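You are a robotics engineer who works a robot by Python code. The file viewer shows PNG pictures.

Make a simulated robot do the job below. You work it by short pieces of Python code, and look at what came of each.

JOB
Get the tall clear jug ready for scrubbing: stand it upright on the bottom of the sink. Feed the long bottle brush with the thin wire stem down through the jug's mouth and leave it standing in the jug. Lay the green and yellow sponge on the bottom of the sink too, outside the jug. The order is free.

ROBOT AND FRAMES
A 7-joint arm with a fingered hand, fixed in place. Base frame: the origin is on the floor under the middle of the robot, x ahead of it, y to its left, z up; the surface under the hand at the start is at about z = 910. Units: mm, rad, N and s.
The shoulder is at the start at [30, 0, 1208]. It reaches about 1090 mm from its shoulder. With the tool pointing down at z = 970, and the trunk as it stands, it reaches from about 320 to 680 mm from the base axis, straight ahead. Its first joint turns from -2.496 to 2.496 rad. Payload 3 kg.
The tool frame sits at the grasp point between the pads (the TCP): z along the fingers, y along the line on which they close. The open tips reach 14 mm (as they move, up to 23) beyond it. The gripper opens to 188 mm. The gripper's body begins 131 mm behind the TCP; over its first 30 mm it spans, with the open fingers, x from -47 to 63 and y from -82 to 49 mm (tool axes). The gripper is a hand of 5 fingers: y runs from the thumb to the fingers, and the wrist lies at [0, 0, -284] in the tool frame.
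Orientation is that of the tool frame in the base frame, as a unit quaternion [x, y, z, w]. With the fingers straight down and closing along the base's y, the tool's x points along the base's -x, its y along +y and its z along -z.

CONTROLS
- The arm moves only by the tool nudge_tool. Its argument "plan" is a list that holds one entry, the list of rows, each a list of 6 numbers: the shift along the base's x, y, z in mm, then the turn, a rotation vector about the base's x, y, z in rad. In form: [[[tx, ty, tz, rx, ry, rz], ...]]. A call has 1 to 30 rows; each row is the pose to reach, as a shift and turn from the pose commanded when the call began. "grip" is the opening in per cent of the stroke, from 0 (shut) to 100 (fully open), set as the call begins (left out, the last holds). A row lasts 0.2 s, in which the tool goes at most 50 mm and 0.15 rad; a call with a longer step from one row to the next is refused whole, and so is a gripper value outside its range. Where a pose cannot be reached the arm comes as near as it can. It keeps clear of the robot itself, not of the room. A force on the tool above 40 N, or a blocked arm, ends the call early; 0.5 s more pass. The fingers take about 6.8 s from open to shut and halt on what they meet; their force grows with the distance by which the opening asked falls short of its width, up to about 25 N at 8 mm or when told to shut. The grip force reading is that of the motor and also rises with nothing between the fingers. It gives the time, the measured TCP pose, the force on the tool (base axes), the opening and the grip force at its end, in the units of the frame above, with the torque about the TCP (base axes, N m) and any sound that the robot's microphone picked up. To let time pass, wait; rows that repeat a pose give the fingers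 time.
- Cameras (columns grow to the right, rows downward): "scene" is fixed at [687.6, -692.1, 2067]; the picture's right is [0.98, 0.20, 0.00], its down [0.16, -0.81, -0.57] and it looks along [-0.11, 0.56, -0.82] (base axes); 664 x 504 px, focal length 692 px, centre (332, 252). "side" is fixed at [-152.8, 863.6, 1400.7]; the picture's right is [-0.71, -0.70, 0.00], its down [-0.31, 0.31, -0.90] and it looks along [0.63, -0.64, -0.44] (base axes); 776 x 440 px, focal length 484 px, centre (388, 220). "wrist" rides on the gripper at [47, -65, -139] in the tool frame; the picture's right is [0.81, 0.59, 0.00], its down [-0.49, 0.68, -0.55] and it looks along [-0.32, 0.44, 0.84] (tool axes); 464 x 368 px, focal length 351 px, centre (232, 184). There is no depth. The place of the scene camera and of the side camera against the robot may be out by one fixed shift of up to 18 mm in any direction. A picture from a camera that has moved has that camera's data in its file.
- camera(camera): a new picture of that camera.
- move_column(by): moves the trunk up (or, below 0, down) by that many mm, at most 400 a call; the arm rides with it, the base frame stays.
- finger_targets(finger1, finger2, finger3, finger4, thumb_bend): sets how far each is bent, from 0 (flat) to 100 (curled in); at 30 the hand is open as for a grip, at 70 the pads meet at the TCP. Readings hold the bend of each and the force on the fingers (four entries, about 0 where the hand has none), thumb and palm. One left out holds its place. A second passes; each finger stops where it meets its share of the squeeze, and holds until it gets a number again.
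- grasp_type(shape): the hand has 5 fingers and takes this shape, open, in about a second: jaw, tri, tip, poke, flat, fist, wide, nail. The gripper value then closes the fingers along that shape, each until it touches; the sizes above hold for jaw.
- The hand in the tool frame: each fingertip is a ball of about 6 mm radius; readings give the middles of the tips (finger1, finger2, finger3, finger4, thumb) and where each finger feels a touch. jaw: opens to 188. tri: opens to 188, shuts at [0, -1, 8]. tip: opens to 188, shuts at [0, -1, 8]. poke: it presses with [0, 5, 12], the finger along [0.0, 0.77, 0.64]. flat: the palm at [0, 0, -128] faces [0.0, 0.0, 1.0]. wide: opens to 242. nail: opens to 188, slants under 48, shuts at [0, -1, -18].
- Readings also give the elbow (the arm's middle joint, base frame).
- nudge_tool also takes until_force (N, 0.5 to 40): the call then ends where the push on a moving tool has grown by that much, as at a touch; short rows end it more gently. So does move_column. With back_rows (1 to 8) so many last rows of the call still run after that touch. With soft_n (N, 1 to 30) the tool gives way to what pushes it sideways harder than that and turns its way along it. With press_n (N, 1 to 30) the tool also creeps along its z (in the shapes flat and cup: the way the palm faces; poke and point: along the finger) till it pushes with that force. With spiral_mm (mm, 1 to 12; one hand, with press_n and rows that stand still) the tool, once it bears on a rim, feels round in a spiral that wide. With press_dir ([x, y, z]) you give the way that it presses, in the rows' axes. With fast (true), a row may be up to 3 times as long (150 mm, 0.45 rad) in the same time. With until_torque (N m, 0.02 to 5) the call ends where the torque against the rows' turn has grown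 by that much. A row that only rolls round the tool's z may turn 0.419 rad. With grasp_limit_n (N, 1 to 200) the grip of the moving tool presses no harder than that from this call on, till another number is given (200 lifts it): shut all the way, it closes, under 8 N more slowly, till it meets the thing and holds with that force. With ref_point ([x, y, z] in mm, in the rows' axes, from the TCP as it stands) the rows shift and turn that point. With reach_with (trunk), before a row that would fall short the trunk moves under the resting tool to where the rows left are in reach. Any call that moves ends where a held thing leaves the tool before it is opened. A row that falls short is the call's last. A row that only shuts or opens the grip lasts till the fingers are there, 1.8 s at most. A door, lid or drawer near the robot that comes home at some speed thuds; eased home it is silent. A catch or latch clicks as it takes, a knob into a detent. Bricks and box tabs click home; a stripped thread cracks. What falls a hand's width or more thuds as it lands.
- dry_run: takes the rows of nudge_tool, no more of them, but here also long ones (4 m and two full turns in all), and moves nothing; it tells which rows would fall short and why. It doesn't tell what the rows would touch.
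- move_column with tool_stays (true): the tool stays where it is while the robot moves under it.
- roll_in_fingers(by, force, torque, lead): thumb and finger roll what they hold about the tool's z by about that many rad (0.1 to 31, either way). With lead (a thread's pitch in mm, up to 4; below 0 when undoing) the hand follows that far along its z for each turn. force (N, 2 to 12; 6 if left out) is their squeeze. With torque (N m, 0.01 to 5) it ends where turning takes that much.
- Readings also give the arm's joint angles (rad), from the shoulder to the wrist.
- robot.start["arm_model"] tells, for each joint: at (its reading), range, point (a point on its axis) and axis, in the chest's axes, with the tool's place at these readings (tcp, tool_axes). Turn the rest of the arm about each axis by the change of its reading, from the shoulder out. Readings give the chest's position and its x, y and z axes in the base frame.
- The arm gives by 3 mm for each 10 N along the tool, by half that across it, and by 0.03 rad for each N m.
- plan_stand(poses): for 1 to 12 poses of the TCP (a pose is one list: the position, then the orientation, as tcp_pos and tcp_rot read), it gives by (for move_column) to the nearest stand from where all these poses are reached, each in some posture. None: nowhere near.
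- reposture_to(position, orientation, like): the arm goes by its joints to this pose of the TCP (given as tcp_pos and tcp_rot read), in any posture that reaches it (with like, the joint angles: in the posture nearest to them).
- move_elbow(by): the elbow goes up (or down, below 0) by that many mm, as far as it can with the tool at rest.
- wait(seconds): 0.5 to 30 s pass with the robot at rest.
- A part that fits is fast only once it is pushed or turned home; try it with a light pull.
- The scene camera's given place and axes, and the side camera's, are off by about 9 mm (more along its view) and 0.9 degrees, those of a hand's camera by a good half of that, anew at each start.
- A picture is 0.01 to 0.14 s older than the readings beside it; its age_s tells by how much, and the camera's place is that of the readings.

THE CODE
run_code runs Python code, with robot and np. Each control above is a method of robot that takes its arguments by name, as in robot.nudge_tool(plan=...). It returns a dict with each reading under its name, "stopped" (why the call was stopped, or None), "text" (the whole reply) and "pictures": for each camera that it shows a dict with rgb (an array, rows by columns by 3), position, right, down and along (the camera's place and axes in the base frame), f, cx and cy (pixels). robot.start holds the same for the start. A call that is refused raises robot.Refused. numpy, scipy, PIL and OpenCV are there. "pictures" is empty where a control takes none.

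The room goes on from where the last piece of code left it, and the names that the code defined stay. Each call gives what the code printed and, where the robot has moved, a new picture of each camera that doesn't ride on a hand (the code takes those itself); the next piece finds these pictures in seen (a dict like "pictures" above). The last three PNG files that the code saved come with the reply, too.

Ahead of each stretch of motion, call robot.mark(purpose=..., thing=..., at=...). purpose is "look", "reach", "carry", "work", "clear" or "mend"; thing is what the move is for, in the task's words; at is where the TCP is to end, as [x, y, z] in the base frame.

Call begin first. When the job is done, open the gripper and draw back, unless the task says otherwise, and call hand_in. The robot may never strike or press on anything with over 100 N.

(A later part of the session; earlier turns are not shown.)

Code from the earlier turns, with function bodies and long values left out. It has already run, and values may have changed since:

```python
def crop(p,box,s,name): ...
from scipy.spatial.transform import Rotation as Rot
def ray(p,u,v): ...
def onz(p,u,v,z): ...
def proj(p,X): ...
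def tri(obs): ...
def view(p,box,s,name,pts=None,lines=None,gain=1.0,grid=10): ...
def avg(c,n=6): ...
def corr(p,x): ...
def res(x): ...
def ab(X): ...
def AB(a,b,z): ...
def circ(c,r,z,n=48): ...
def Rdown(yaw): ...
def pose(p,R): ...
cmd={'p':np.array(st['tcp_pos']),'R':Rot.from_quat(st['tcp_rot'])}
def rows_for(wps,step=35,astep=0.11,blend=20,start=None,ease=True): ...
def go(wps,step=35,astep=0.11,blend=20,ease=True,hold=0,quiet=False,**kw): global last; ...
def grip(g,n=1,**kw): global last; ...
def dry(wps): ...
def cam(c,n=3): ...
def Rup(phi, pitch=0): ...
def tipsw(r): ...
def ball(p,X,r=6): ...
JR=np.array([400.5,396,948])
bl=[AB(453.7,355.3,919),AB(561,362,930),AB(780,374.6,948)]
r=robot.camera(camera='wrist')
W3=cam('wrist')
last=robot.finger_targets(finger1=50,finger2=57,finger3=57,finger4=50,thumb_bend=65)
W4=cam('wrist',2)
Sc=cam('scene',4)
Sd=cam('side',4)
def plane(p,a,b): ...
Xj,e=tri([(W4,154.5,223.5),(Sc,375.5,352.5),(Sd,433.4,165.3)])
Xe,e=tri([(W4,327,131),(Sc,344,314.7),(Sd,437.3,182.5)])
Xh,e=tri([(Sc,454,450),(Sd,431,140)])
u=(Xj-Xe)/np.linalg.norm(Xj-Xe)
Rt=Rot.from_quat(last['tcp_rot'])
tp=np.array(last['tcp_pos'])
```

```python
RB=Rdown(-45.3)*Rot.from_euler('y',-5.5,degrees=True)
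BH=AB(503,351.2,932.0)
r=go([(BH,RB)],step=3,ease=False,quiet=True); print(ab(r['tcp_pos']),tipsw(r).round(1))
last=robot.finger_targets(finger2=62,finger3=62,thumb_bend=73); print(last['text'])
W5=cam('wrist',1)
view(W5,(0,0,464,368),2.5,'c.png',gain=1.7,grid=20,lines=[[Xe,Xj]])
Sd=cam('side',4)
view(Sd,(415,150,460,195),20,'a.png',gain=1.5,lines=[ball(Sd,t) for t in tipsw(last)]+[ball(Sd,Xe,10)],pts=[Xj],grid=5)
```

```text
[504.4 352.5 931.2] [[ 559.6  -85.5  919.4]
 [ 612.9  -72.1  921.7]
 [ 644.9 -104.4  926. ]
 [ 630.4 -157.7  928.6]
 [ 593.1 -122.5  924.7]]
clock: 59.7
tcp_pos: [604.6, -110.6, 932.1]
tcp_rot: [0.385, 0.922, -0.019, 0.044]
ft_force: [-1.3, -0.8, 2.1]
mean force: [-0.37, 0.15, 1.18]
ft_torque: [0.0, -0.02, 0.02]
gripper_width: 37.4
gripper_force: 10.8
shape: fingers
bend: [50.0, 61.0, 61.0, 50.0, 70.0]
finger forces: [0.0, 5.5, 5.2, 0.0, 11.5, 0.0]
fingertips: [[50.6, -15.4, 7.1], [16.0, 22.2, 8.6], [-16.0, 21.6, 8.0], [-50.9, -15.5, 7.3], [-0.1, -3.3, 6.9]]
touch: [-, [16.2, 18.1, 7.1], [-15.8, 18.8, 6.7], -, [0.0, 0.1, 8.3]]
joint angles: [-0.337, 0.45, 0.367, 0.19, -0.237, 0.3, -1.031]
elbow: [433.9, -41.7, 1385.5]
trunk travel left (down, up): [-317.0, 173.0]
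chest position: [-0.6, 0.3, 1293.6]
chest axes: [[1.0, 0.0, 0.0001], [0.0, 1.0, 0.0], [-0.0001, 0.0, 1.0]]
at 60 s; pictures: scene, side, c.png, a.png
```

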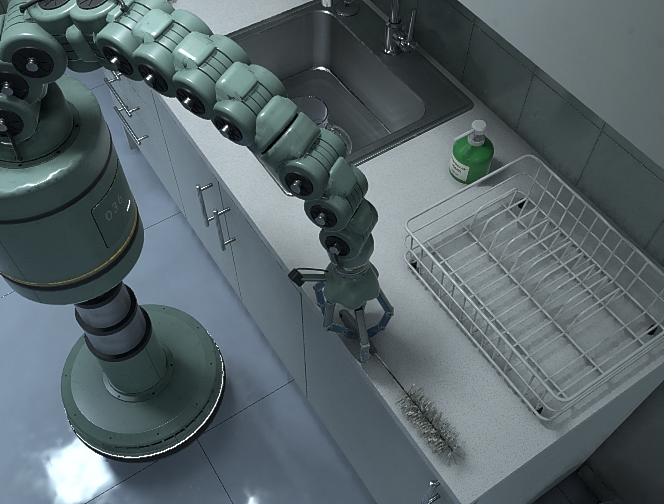

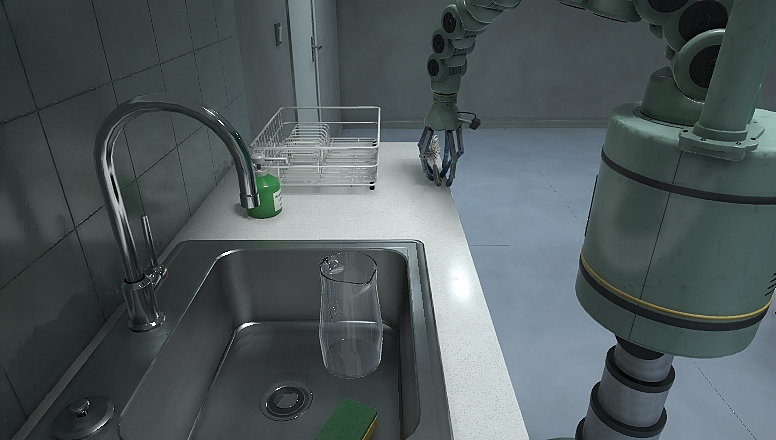

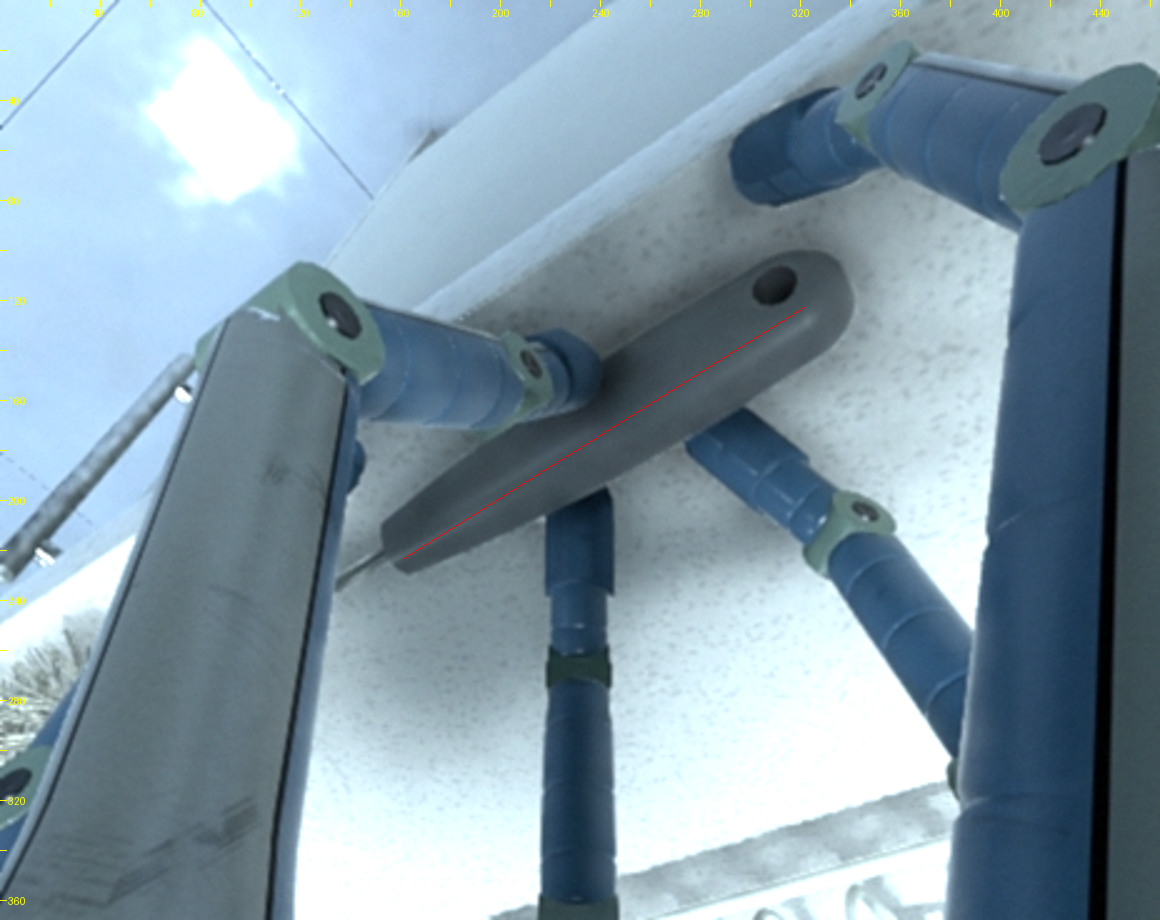

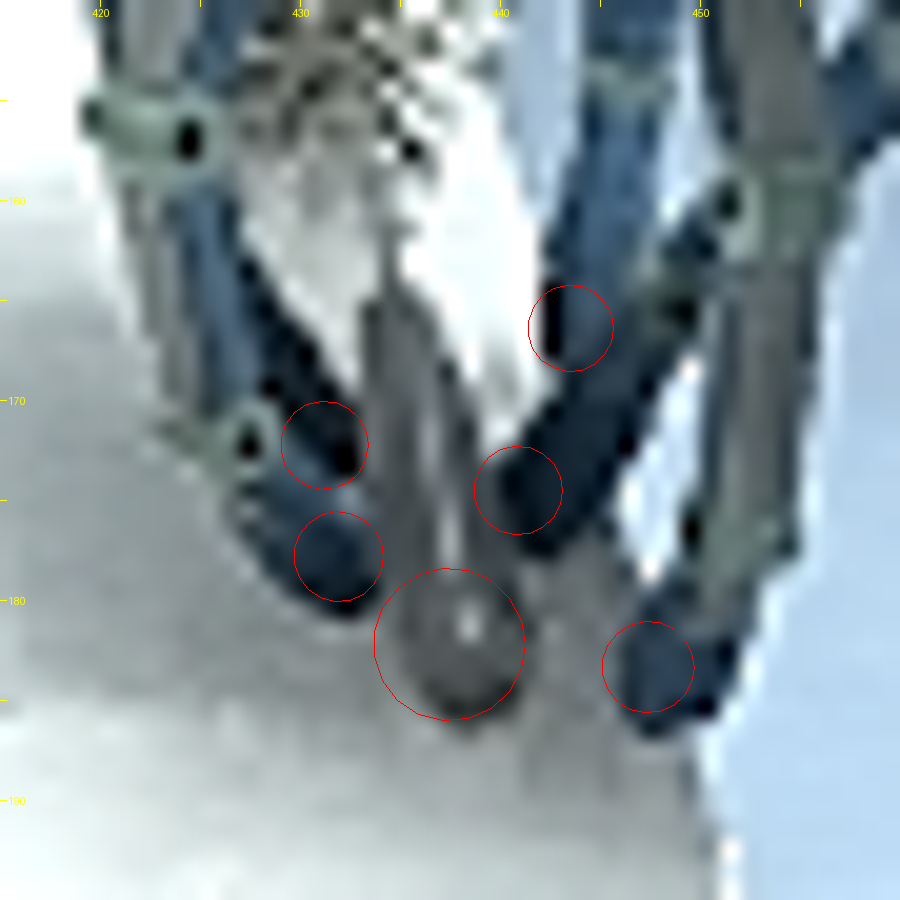

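```python
robot.mark(purpose='carry',thing='long bottle brush',at=[391.0,389.0,1030.0])
r=go([(AB(500,360,975),RB)],step=14)
W6=cam('wrist',1)
view(W6,(0,0,464,368),2,'c.png',gain=1.7,grid=20)
Rt=Rot.from_quat(last['tcp_rot']); tp=np.array(last['tcp_pos'])
bt=np.array([[42,9.3,7.5],[-57,9.3,7.5],[-152,9.3,7.5],[-275,9.3,7.5]])
Sc=cam('scene');view(Sc,(300,240,490,480),4.5,'b.png',gain=1.3,lines=[Rt.apply(bt)+tp],pts=Rt.apply(bt)+tp)
def tippath(wp,**k):
    rows=rows_for(wp,**k)
    for q in rows:
        p=cmd['p']+q[:3];R=Rot.from_rotvec(q[3:])*cmd['R']; print(ab(p),'tip',ab(p+R.apply(bt[-1])),'wrist',ab(p+R.apply([0,0,-284])))
    d=robot.dry_run(plan=[rows]); print(len(rows),d['text']); return d
RU=Rup(90); PU=JR+[0,0,45]-RU.apply(bt[-1]); print(PU)
wp=[(AB(480,380,1030),RB),(PU,RU)]
d=tippath(wp,step=36,astep=0.1)
```

```text
clock: 61.2
tcp_pos: [608.2, -100.7, 974.7]
tcp_rot: [0.384, 0.922, -0.019, 0.043]
ft_force: [0.3, -0.9, -0.5]
ft_torque: [0.03, 0.03, 0.01]
gripper_width: 37.7
gripper_force: 11.5
shape: fingers
bend: [50.0, 61.0, 61.0, 50.0, 70.0]
finger forces: [0.0, 5.7, 6.0, 0.0, 11.5, 0.1]
fingertips: [[50.6, -15.4, 7.1], [16.0, 22.2, 8.6], [-16.0, 21.6, 8.0], [-50.9, -15.5, 7.3], [-0.1, -3.3, 6.9]]
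touch: [-, [16.2, 19.0, 7.6], [-16.3, 17.8, 7.4], -, [0.1, 0.5, 8.0]]
joint angles: [-0.347, 0.415, 0.368, 0.195, -0.312, 0.325, -0.984]
elbow: [428.8, -40.9, 1415.2]
joints allow a turn about the tool's z of: [4.189, -2.094]
trunk travel left (down, up): [-317.0, 173.0]
chest position: [-0.5, 0.3, 1293.6]
chest axes: [[1.0, 0.0, 0.0], [0.0, 1.0, 0.0], [0.0, 0.0, 1.0]]
[ 391.2  388.5 1268. ]
[496.  364.  985.9] tip [ 770.5  373.1 1004.8] wrist [ 468.8  364.  1268.6]
[ 487.   372.4 1008.7] tip [ 761.5  381.2 1026.8] wrist [ 460.6  372.1 1291.5]
[ 469.7  383.  1032.6] tip [ 744.8  388.1 1041.4] wrist [ 453.   378.9 1316.1]
[ 445.1  392.4 1047.3] tip [ 720.   389.7 1034.8] wrist [ 450.   379.6 1330.9]
[ 419.   401.7 1060.2] tip [ 691.7  391.1 1024.2] wrist [ 447.5  378.4 1341.8]
[ 393.   411.  1073.1] tip [ 661.1  393.5 1013.5] wrist [ 444.3  376.6 1350.3]
[ 366.9  420.3 1086. ] tip [ 628.3  396.8 1003.1] wrist [ 440.3  374.3 1356.5]
[ 340.8  429.6 1098.9] tip [593.4 401.2 993.2] wrist [ 435.3  371.6 1360.4]
[ 314.7  438.9 1111.8] tip [556.4 406.7 983.9] wrist [ 429.   368.5 1362.1]
[ 288.7  448.2 1124.7] tip [517.4 413.4 975.6] wrist [ 421.3  365.3 1361.8]
[ 262.6  457.5 1137.6] tip [476.6 421.2 968.4] wrist [ 412.   362.1 1359.5]
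[ 236.5  466.8 1150.5] tip [434.1 430.2 962.4] wrist [ 400.9  358.8 1355.5]
[ 210.5  476.1 1163.5] tip [390.1 440.4 958. ] wrist [ 387.9  355.8 1349.8]
[ 184.4  485.4 1176.4] tip [344.7 451.8 955.1] wrist [ 372.9  353.1 1342.6]
[ 158.3  494.7 1189.3] tip [298.2 464.3 954.1] wrist [ 355.7  350.7 1334.2]
[ 132.3  503.9 1202.2] tip [250.6 478.  955. ] wrist [ 336.3  348.9 1324.7]
[ 106.2  513.2 1215.1] tip [202.3 492.7 958. ] wrist [ 314.5  347.8 1314.4]
[  80.1  522.5 1228. ] tip [153.4 508.5 963. ] wrist [ 290.5  347.3 1303.5]
[  54.1  531.8 1240.9] tip [104.1 525.2 970.3] wrist [ 264.1  347.7 1292.1]
[  28.   541.1 1253.8] tip [ 54.8 542.9 979.9] wrist [ 235.4  348.9 1280.6]
[   8.5  548.1 1263.5] tip [ 17.8 556.6 988.5] wrist [ 212.3  350.5 1272. ]
[-7.000e-01  5.513e+02  1.268e+03] tip [6.000e-01 5.632e+02 9.930e+02] wrist [ 201.1  351.5 1268. ]
22 every row is in reach
fingertips at the last pose, as now bent (base frame): [[376.0, 395.0, 1319.0], [414.0, 396.0, 1284.0], [414.0, 396.0, 1252.0], [376.0, 395.0, 1217.0], [389.0, 395.0, 1268.0]]
at 61 s; pictures: scene, side, c.png, b.png
```

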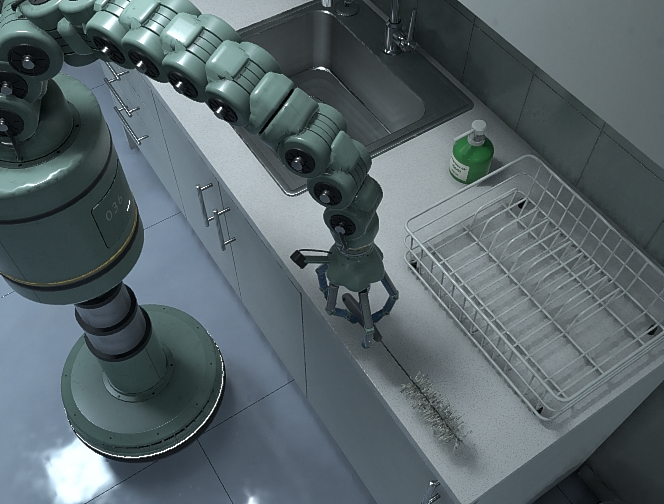

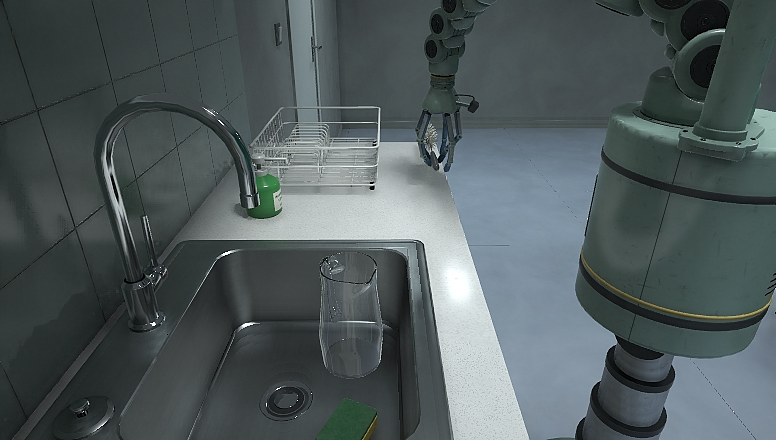

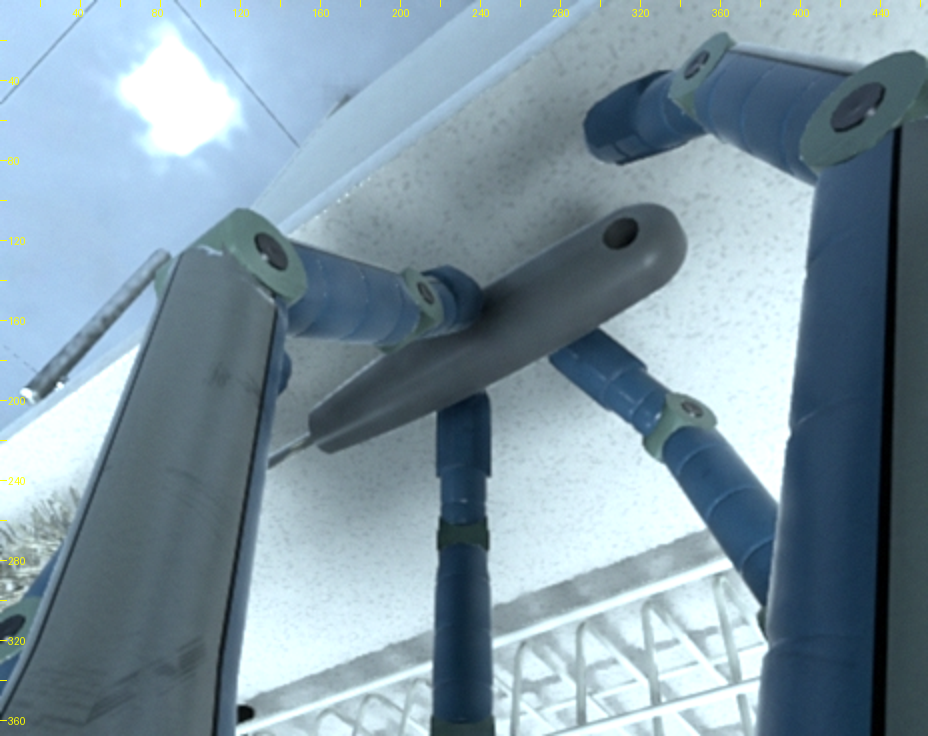

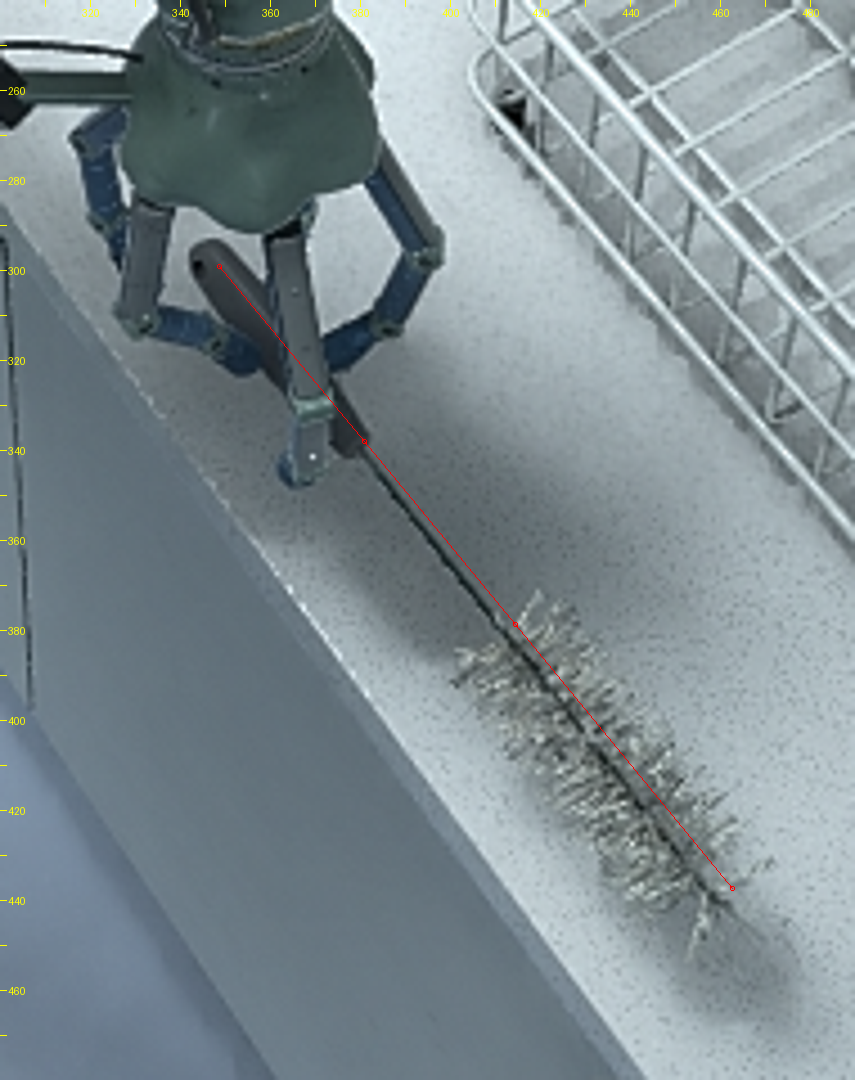

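```python
wp=[(AB(455,385,1085),RB),(PU,RU)]
d=tippath(wp,step=34,astep=0.095)
rows=rows_for(wp,step=34,astep=0.095)
ex=[list(map(float,np.r_[PU+[0,0,-h]-cmd['p'],(RU*cmd['R'].inv()).as_rotvec()])) for h in [80,160,245]]
d2=robot.dry_run(plan=[rows+ex]); print(d2['text'])
if 'every row' in d['text']:
    r=go(wp,step=34,astep=0.095)
    Rt=Rot.from_quat(last['tcp_rot']); tp=np.array(last['tcp_pos'])
    Sc=cam('scene');Sd=cam('side')
    view(Sc,(220,0,400,190),5,'b.png',gain=1.4,lines=[circ(JR,48,948)],pts=Rt.apply(bt)+tp)
    view(Sd,(220,0,480,390),3,'a.png',gain=1.3,lines=[circ(JR,48,948)],pts=Rt.apply(bt)+tp)
    W6=cam('wrist',1); view(W6,(0,0,464,368),2,'c.png',gain=1.7,grid=20)
```

```text
[495.7 362.4 985.5] tip [ 770.2  371.5 1004.4] wrist [ 468.5  362.4 1268.2]
[ 486.6  367.5 1007.9] tip [ 761.   376.6 1026.8] wrist [ 459.3  367.5 1290.6]
[ 474.3  374.3 1037.7] tip [ 748.8  383.4 1056.6] wrist [ 447.1  374.3 1320.4]
[ 461.5  381.1 1066.5] tip [ 736.   389.8 1084.2] wrist [ 435.5  380.7 1349.3]
[ 444.2  388.7 1087.1] tip [ 719.3  393.4 1094.9] wrist [ 428.6  384.3 1370.7]
[ 421.9  397.1 1098.3] tip [ 696.8  394.3 1085.8] wrist [ 426.8  384.2 1381.9]
[ 398.5  405.6 1107.7] tip [ 671.4  395.4 1073. ] wrist [ 425.7  382.9 1389.5]
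[ 375.2  414.1 1117.1] tip [ 644.   397.3 1060.1] wrist [ 424.1  381.  1394.8]
[ 351.8  422.7 1126.4] tip [ 614.5  400.1 1047.4] wrist [ 421.7  378.6 1398.1]
[ 328.5  431.2 1135.8] tip [ 583.2  403.8 1035. ] wrist [ 418.5  375.8 1399.4]
[ 305.2  439.7 1145.2] tip [ 550.   408.5 1023.3] wrist [ 414.1  372.7 1398.7]
[ 281.8  448.2 1154.6] tip [ 515.   414.2 1012.3] wrist [ 408.6  369.5 1396.2]
[ 258.5  456.7 1163.9] tip [ 478.4  420.9 1002.3] wrist [ 401.6  366.2 1391.9]
[ 235.1  465.3 1173.3] tip [440.1 428.7 993.3] wrist [ 393.1  362.8 1385.9]
[ 211.8  473.8 1182.7] tip [400.5 437.6 985.6] wrist [ 383.   359.6 1378.4]
[ 188.4  482.3 1192.1] tip [359.6 447.5 979.3] wrist [ 371.1  356.6 1369.6]
[ 165.1  490.8 1201.4] tip [317.5 458.4 974.5] wrist [ 357.3  353.9 1359.5]
[ 141.7  499.4 1210.8] tip [274.4 470.4 971.4] wrist [ 341.6  351.6 1348.3]
[ 118.4  507.9 1220.2] tip [230.5 483.3 970. ] wrist [ 323.8  349.8 1336.3]
[  95.1  516.4 1229.6] tip [186.  497.3 970.5] wrist [ 304.1  348.6 1323.5]
[  71.7  524.9 1238.9] tip [141.  512.1 972.9] wrist [ 282.2  348.1 1310.3]
[  48.4  533.4 1248.3] tip [ 95.7 527.8 977.2] wrist [ 258.2  348.3 1296.7]
[  25.   542.  1257.7] tip [ 50.4 544.3 983.6] wrist [ 232.2  349.3 1283. ]
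[   7.5  548.4 1264.7] tip [ 16.4 557.1 989.7] wrist [ 211.2  350.7 1272.7]
[-7.000e-01  5.513e+02  1.268e+03] tip [6.000e-01 5.632e+02 9.930e+02] wrist [ 201.1  351.5 1268. ]
25 every row is in reach
fingertips at the last pose, as now bent (base frame): [[376.0, 395.0, 1319.0], [414.0, 396.0, 1284.0], [414.0, 396.0, 1252.0], [376.0, 395.0, 1217.0], [389.0, 395.0, 1268.0]]
every row is in reach
fingertips at the last pose, as now bent (base frame): [[376.0, 395.0, 1074.0], [414.0, 396.0, 1039.0], [414.0, 396.0, 1007.0], [376.0, 395.0, 972.0], [389.0, 395.0, 1023.0]]
clock: 66.6
tcp_pos: [392.9, 389.5, 1268.2]
tcp_rot: [0.5, 0.501, 0.5, -0.499]
ft_force: [-0.2, 0.0, 0.2]
ft_torque: [0.0, 0.01, 0.04]
gripper_width: 37.3
gripper_force: 11.4
shape: fingers
bend: [50.0, 61.0, 61.0, 50.0, 70.0]
finger forces: [0.0, 5.9, 5.6, 0.1, 11.5, 0.0]
fingertips: [[50.6, -15.4, 7.1], [16.0, 22.2, 8.6], [-16.0, 21.6, 8.0], [-50.9, -15.5, 7.3], [-0.1, -3.3, 6.9]]
touch: [-, [16.5, 16.8, 6.6], [-16.7, 17.8, 7.0], -, [-0.2, 0.0, 8.2]]
joint angles: [-0.379, 0.272, 0.641, 0.508, 0.705, 0.312, -1.159]
elbow: [332.2, -69.3, 1405.9]
joints allow a turn about the tool's z of: [4.363, -1.745]
trunk travel left (down, up): [-317.0, 173.0]
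chest position: [-0.7, -0.0, 1294.4]
chest axes: [[1.0, 0.0, 0.0], [0.0, 1.0, -0.0001], [0.0, 0.0001, 1.0]]
at 67 s; pictures: scene, side, b.png, a.png, c.png
```

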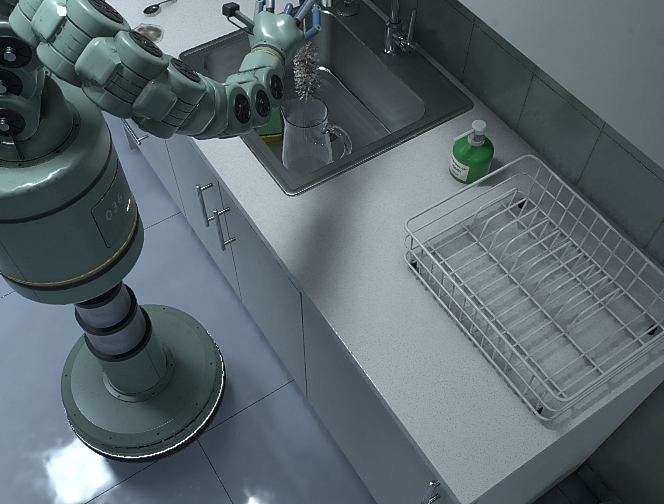

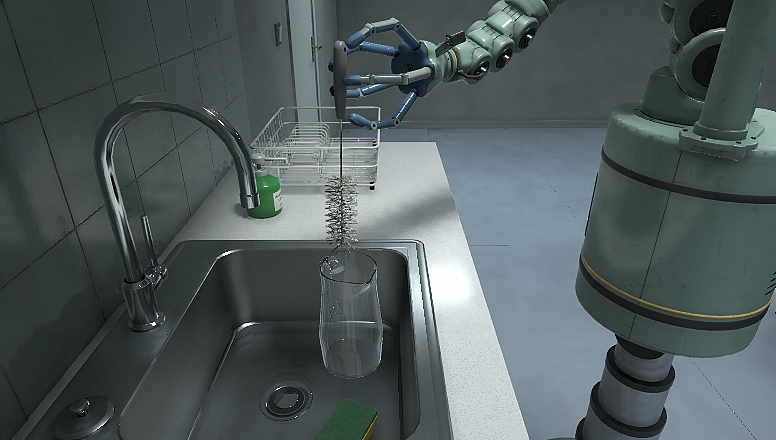

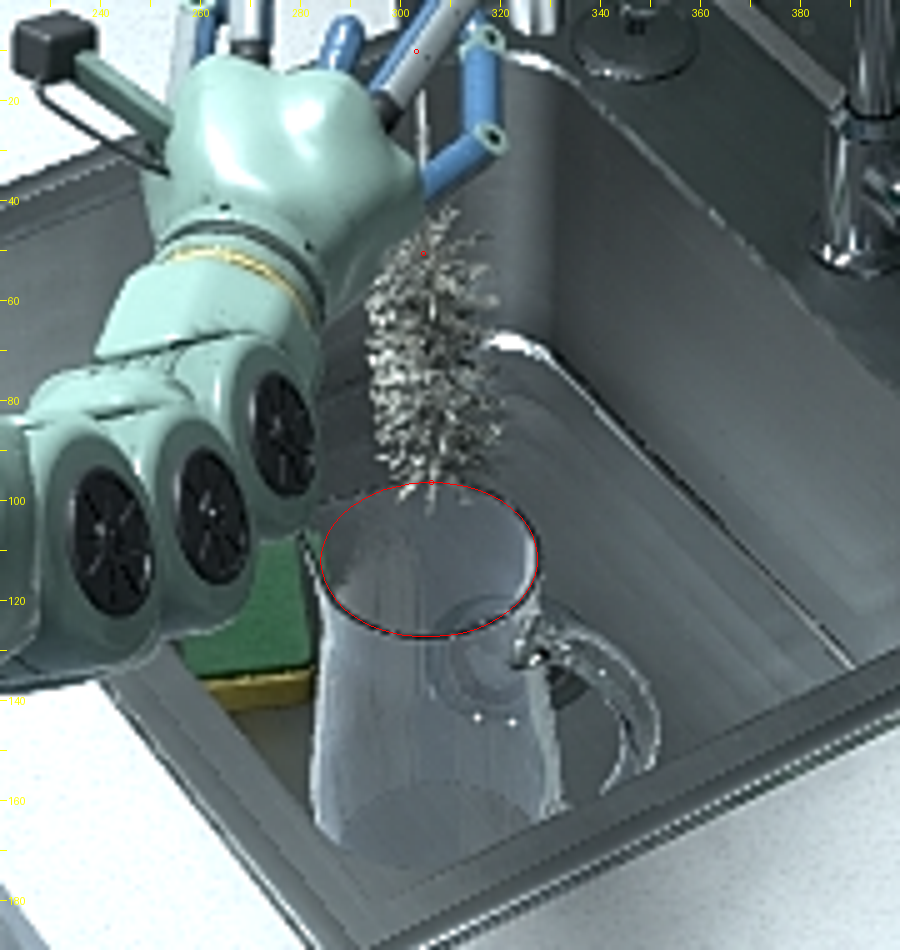

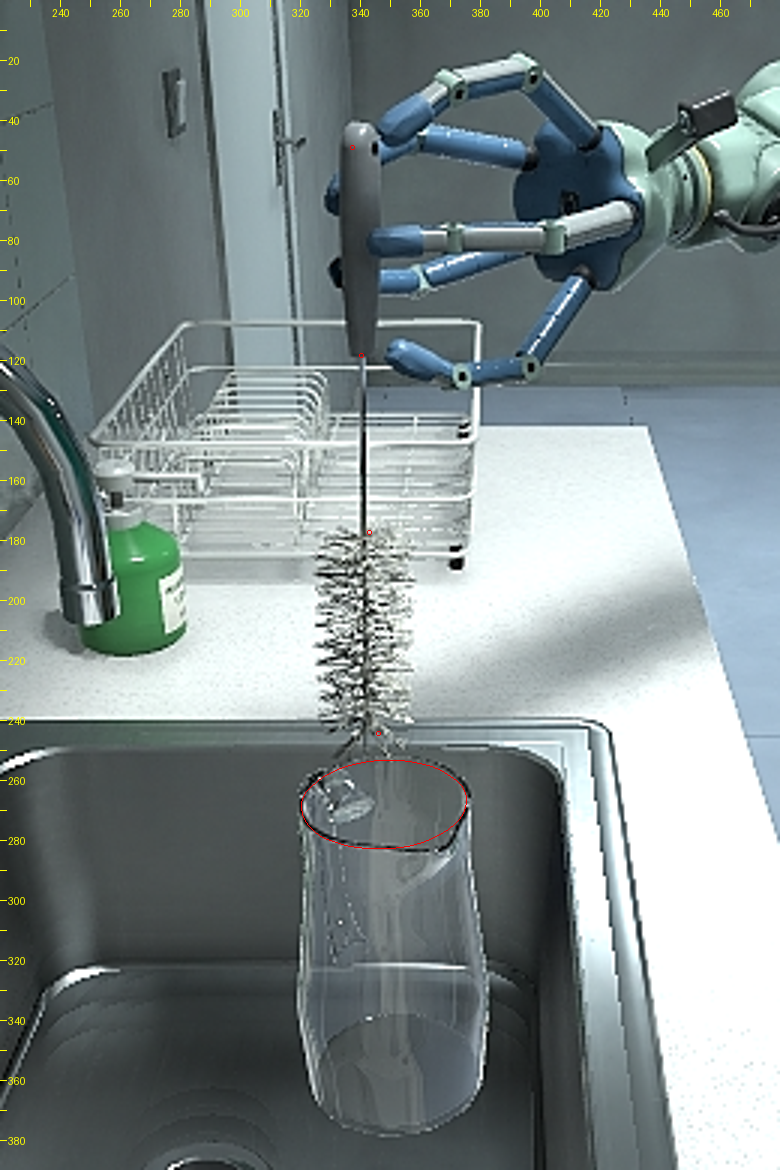

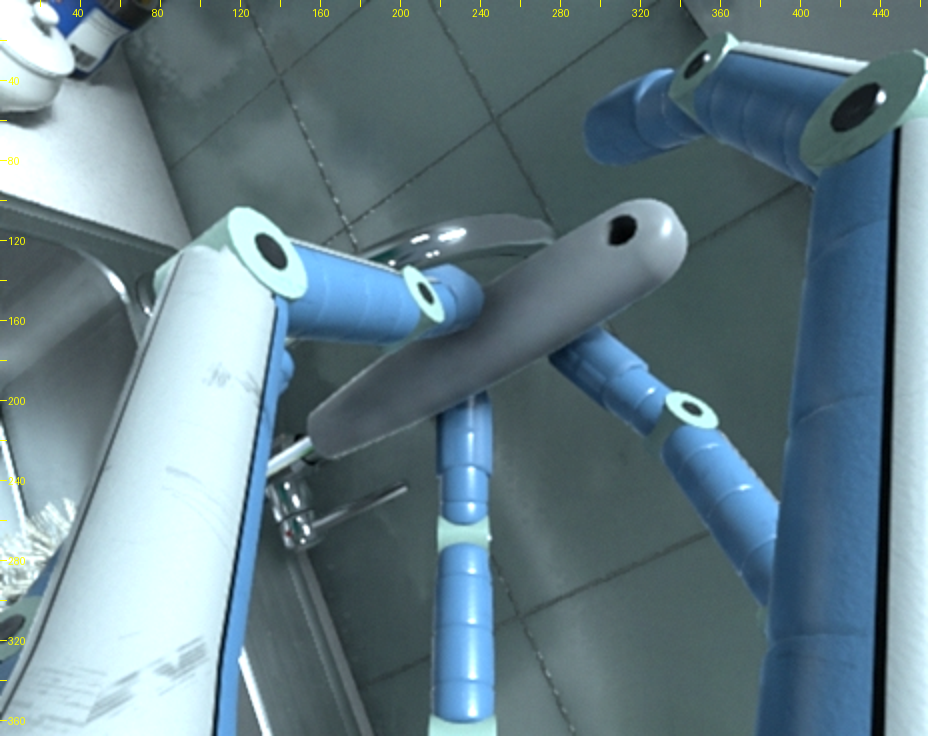

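```python
def tool(X): return Rt.inv().apply(X-tp)
o1,n1=plane(Sd,(340.7,125),(341.5,243)); o2,n2=plane(Sc,(304.2,20),(306.7,90))
u=np.cross(n1,n2);u/=np.linalg.norm(u)*np.sign(u[2])
def atz(z): return np.linalg.solve(np.array([n1,n2,[0,0,1]]),[n1@o1,n2@o2,z])
print(u,[ (atz(z).round(1),tool(atz(z)).round(1),proj(Sd,atz(z)).round(1)) for z in [1268,1210,1115,992,980]])
az=np.radians(198); n=Rt.apply([-np.sin(az),np.cos(az),0]); F4=[]
for uv in [(415,92),(396.5,122.5),(373.5,125),(353,117.5)]:
    o,d=ray(Sd,*uv); X=o+d*((tp-o)@n)/(d@n); print(tool(X).round(1))
az=np.radians(-90); 
for uv,y in [((396.5,122.5),-23),((373.5,125),-21),((353,117.5),-15.5)]:
    o,d=ray(Sd,*uv); n=Rt.apply([0,1,0]); X=o+d*((tp-o)@n+y)/(d@n); print(tool(X).round(1)); F4.append(tool(X))
view(cam('side',6),(310,160,390,290),8,'a.png',gain=1.4,pts=[atz(992),atz(1115)])
```

```text
[ 0.0131891  -0.05796163  0.99823168] [(array([ 404.6,  392.2, 1268. ]), array([-0.2, 11.7,  2.7]), array([340.4,  79.2])), (array([ 403.8,  395.6, 1210. ]), array([-58.2,  10.8,   6.2]), array([340.7, 118.9])), (array([ 402.6,  401.1, 1115. ]), array([-153.2,    9.4,   11.9]), array([341.1, 178.8])), (array([401. , 408.2, 992. ]), array([-276.2,    7.5,   19.3]), array([341.5, 248. ])), (array([400.8, 408.9, 980. ]), array([-288.2,    7.3,   20. ]), array([341.6, 254.3]))]
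[ -36.1  -11.7 -136.2]
[-73.8 -24.  -79.6]
[-68.4 -22.2 -30.6]
[-51.1 -16.6   5.5]
[-74.2 -23.  -80.7]
[-68.9 -21.  -31.7]
[-51.5 -15.5   4.5]
at 67 s; pictures: a.png
```

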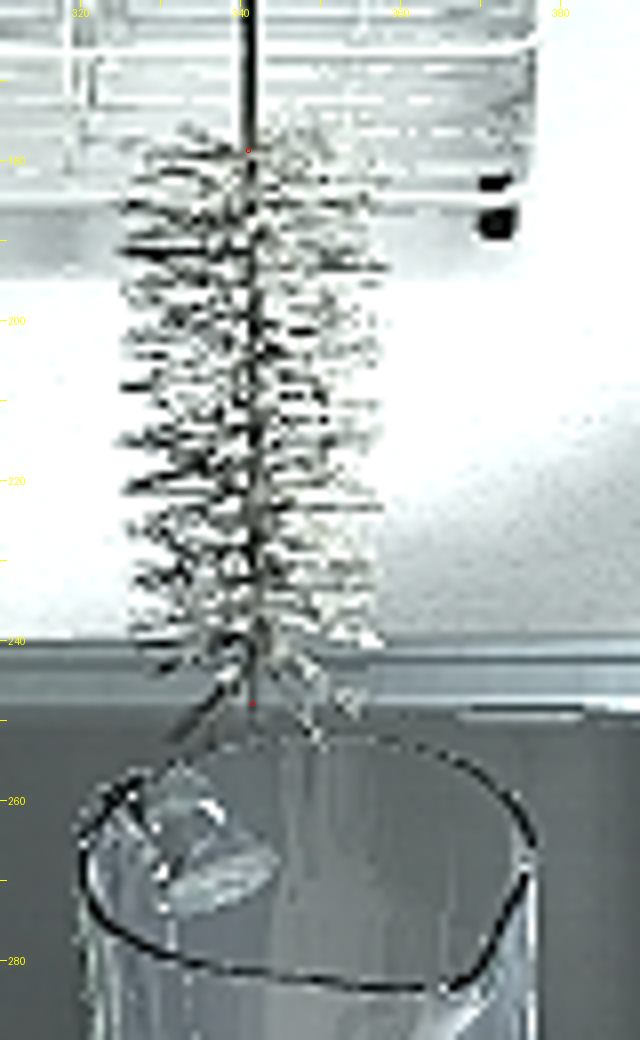

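```python
BT=np.array([-276.2,7.5,19.3])
def bp(dy,z,th,dx=0):
    R=Rup(90,th+3.4); return (np.array([JR[0]-1+dx,JR[1]-0.5+dy,z])-R.apply(BT),R)
wp=[bp(0,968,0),bp(-3,850,3),bp(-12,800,10),bp(-18,775,14.5)]
rows=rows_for(wp,step=20,astep=0.06,blend=8)
pe,Re=bp(-23,740,17.5)
d=robot.dry_run(plan=[rows+[list(map(float,np.r_[pe-cmd['p'],(Re*cmd['R'].inv()).as_rotvec()]))]]); print(len(rows),d['text'])
if 'every row' in d['text']:
    robot.mark(purpose='carry',thing='long bottle brush',at=list(map(float,bp(-22,750,17)[0])))
    r=go(wp,step=20,astep=0.06,blend=8)
    Rt=Rot.from_quat(last['tcp_rot']); tp=np.array(last['tcp_pos'])
    Sc=cam('scene');Sd=cam('side')
    view(Sc,(220,0,400,190),5,'b.png',gain=1.4,pts=[Rt.apply(BT)+tp])
    view(Sd,(260,120,450,400),4,'a.png',gain=1.4,pts=[Rt.apply(BT)+tp])
    W6=cam('wrist',1); view(W6,(0,0,464,368),2,'c.png',gain=1.7,grid=20)
```

```text
14 every row is in reach
fingertips at the last pose, as now bent (base frame): [[377.0, 478.0, 1050.0], [415.0, 466.0, 1017.0], [415.0, 455.0, 987.0], [377.0, 441.0, 955.0], [390.0, 459.0, 1002.0]]
clock: 69.9
tcp_pos: [391.8, 444.8, 1045.4]
tcp_rot: [0.574, 0.57, 0.416, -0.415]
ft_force: [0.8, -0.1, -0.6]
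ft_torque: [-0.02, 0.03, 0.0]
gripper_width: 37.3
gripper_force: 11.2
shape: fingers
bend: [50.0, 61.0, 61.0, 50.0, 70.0]
finger forces: [0.1, 5.8, 5.8, 0.0, 11.4, 0.0]
fingertips: [[50.6, -15.4, 7.1], [16.0, 22.2, 8.6], [-16.0, 21.6, 8.0], [-50.9, -15.5, 7.3], [-0.1, -3.3, 6.9]]
touch: [-, [15.8, 18.2, 7.0], [-16.2, 17.4, 6.9], -, [-0.6, -0.1, 8.7]]
joint angles: [-0.71, 0.417, 0.515, 0.433, 1.23, 0.333, -1.463]
elbow: [375.7, 65.7, 1333.1]
joints allow a turn about the tool's z of: [4.538, -1.571]
trunk travel left (down, up): [-318.0, 172.0]
chest position: [-0.6, -0.4, 1294.6]
chest axes: [[1.0, 0.0, -0.0001], [0.0, 1.0, 0.0002], [0.0001, -0.0002, 1.0]]
at 70 s; pictures: scene, side, b.png, a.png, c.png
```

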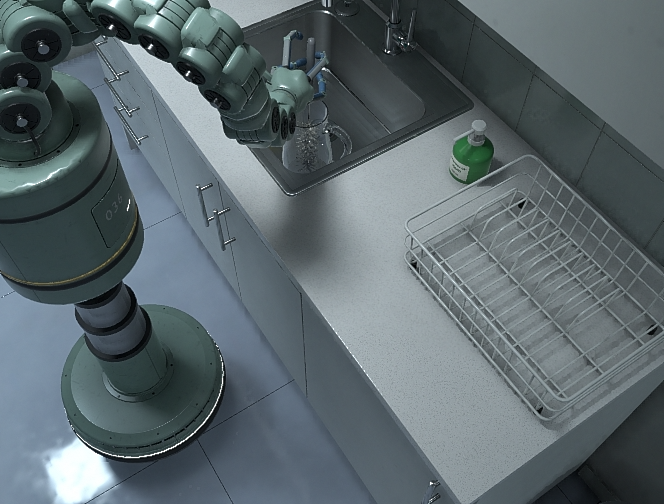

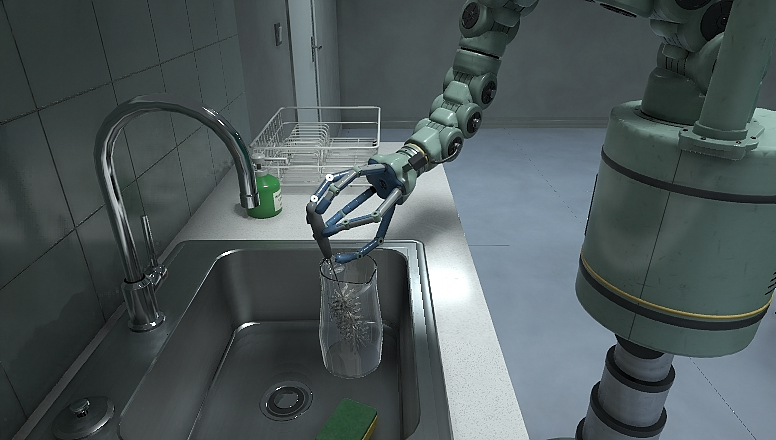

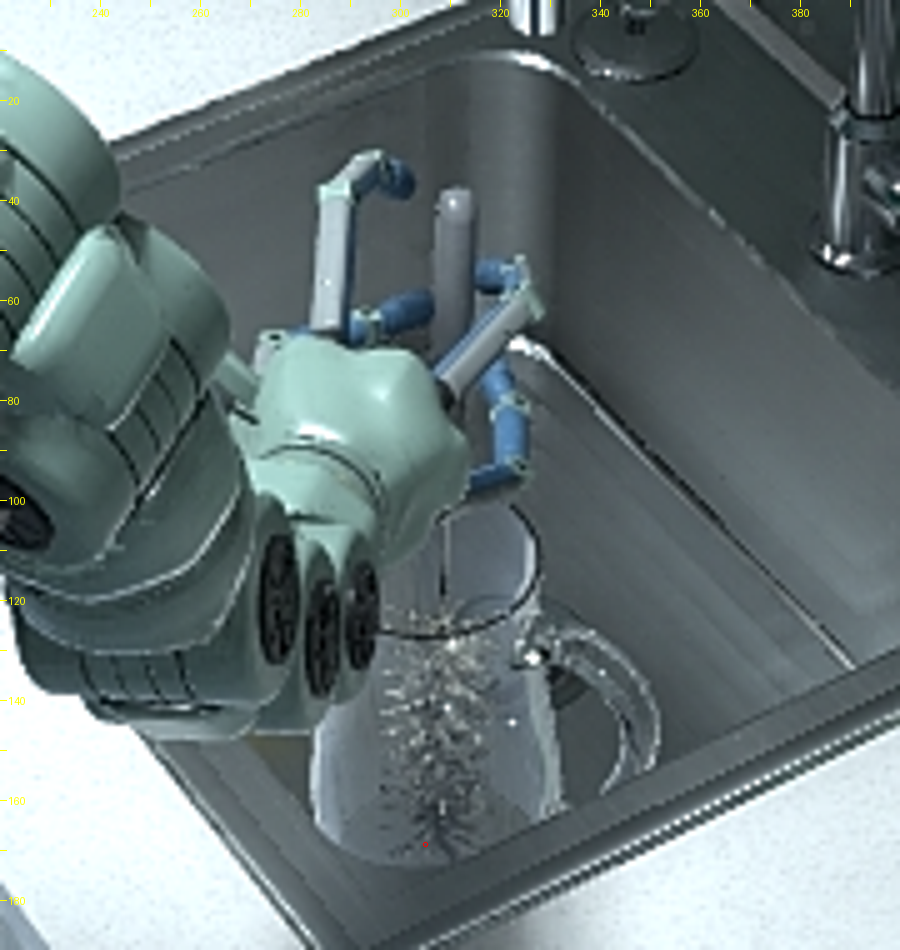

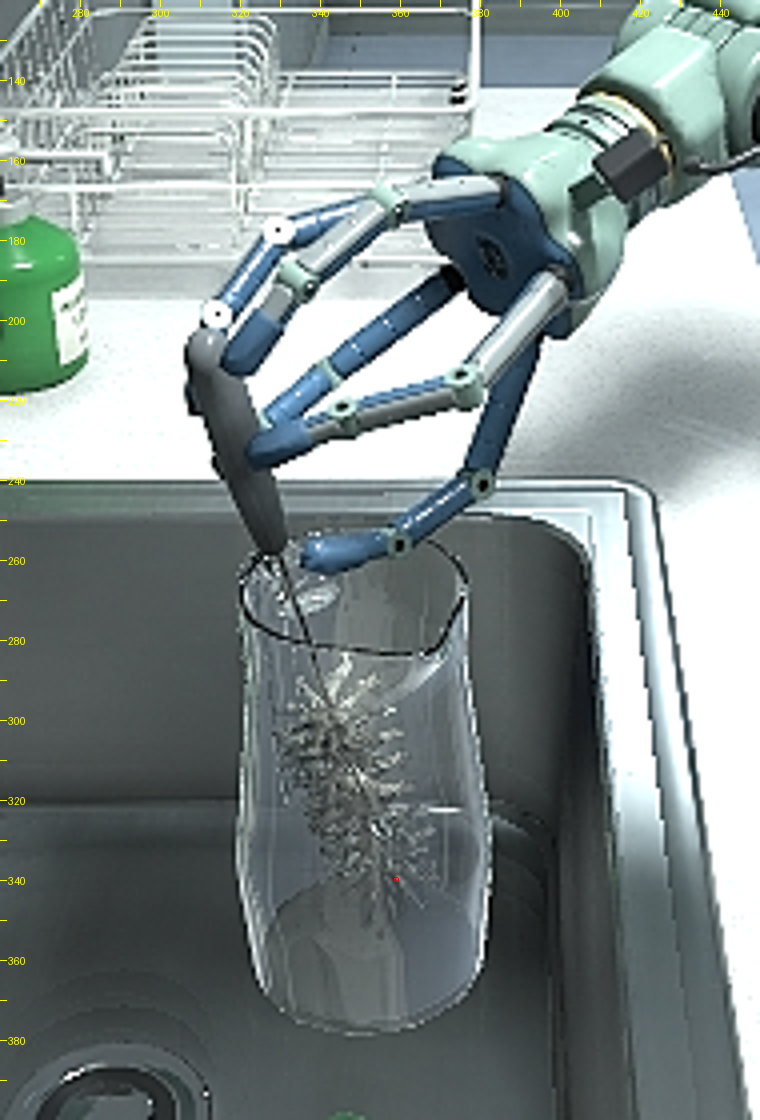

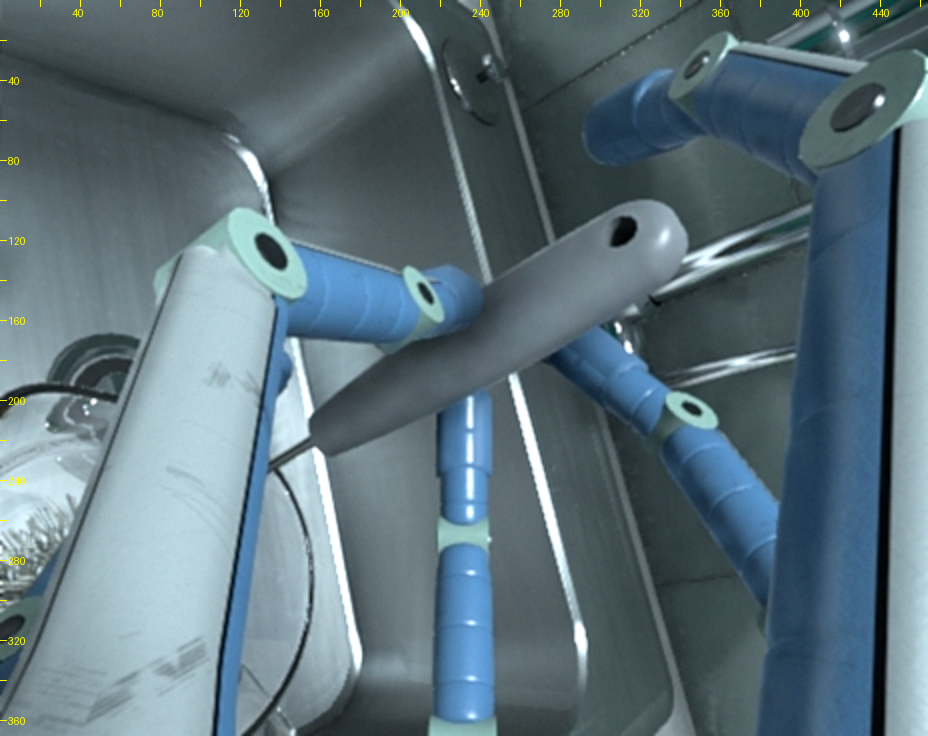

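```python
r=go([bp(-25,744,17.7)],step=3,ease=False,until_force=2.0)
Rt=Rot.from_quat(last['tcp_rot']); tp=np.array(last['tcp_pos']); print(Rt.apply(BT)+tp,tipsw(last).round(1))
Sc=cam('scene');Sd=cam('side')
view(Sc,(220,0,400,190),5,'b.png',gain=1.4,pts=[Rt.apply(BT)+tp])
view(Sd,(260,120,450,400),4,'a.png',gain=1.4,pts=[Rt.apply(BT)+tp])
W6=cam('wrist',1); view(W6,(0,0,464,368),2,'c.png',gain=1.7,grid=20)
```

```text
clock: 72.4
tcp_pos: [393.3, 448.9, 1022.5]
tcp_rot: [0.578, 0.58, 0.408, -0.404]
ft_force: [0.7, -1.0, 0.7]
ft_torque: [0.04, -0.02, 0.03]
gripper_width: 37.3
gripper_force: 11.7
shape: fingers
bend: [50.0, 61.0, 61.0, 50.0, 70.0]
finger forces: [0.0, 5.6, 6.2, 0.0, 11.8, 0.0]
fingertips: [[50.6, -15.4, 7.1], [16.0, 22.2, 8.6], [-16.0, 21.6, 8.0], [-50.9, -15.5, 7.3], [-0.1, -3.3, 6.9]]
touch: [-, [15.8, 17.5, 7.2], [-16.1, 19.1, 7.0], -, [-0.1, 0.1, 7.2]]
joint angles: [-0.761, 0.431, 0.515, 0.417, 1.265, 0.337, -1.459]
elbow: [373.4, 78.2, 1319.2]
joints allow a turn about the tool's z of: [4.538, -1.571]
trunk travel left (down, up): [-318.0, 172.0]
chest position: [-0.7, -0.2, 1294.6]
chest axes: [[1.0, 0.0, 0.0], [0.0, 1.0, 0.0], [0.0, 0.0, 1.0]]
stopped in row 10: the force on the tool changed by as much as was asked; the commanded pose now lies on the row's line, as far along as the tool got
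[402.39441972 372.91995873 756.3055131 ] [[ 377.6  472.8 1067.6]
 [ 415.4  462.4 1034.8]
 [ 415.   450.9 1004.9]
 [ 378.1  438.4  972.1]
 [ 390.   455.4 1020. ]]
at 72 s; pictures: scene, side, b.png, a.png, c.png
```

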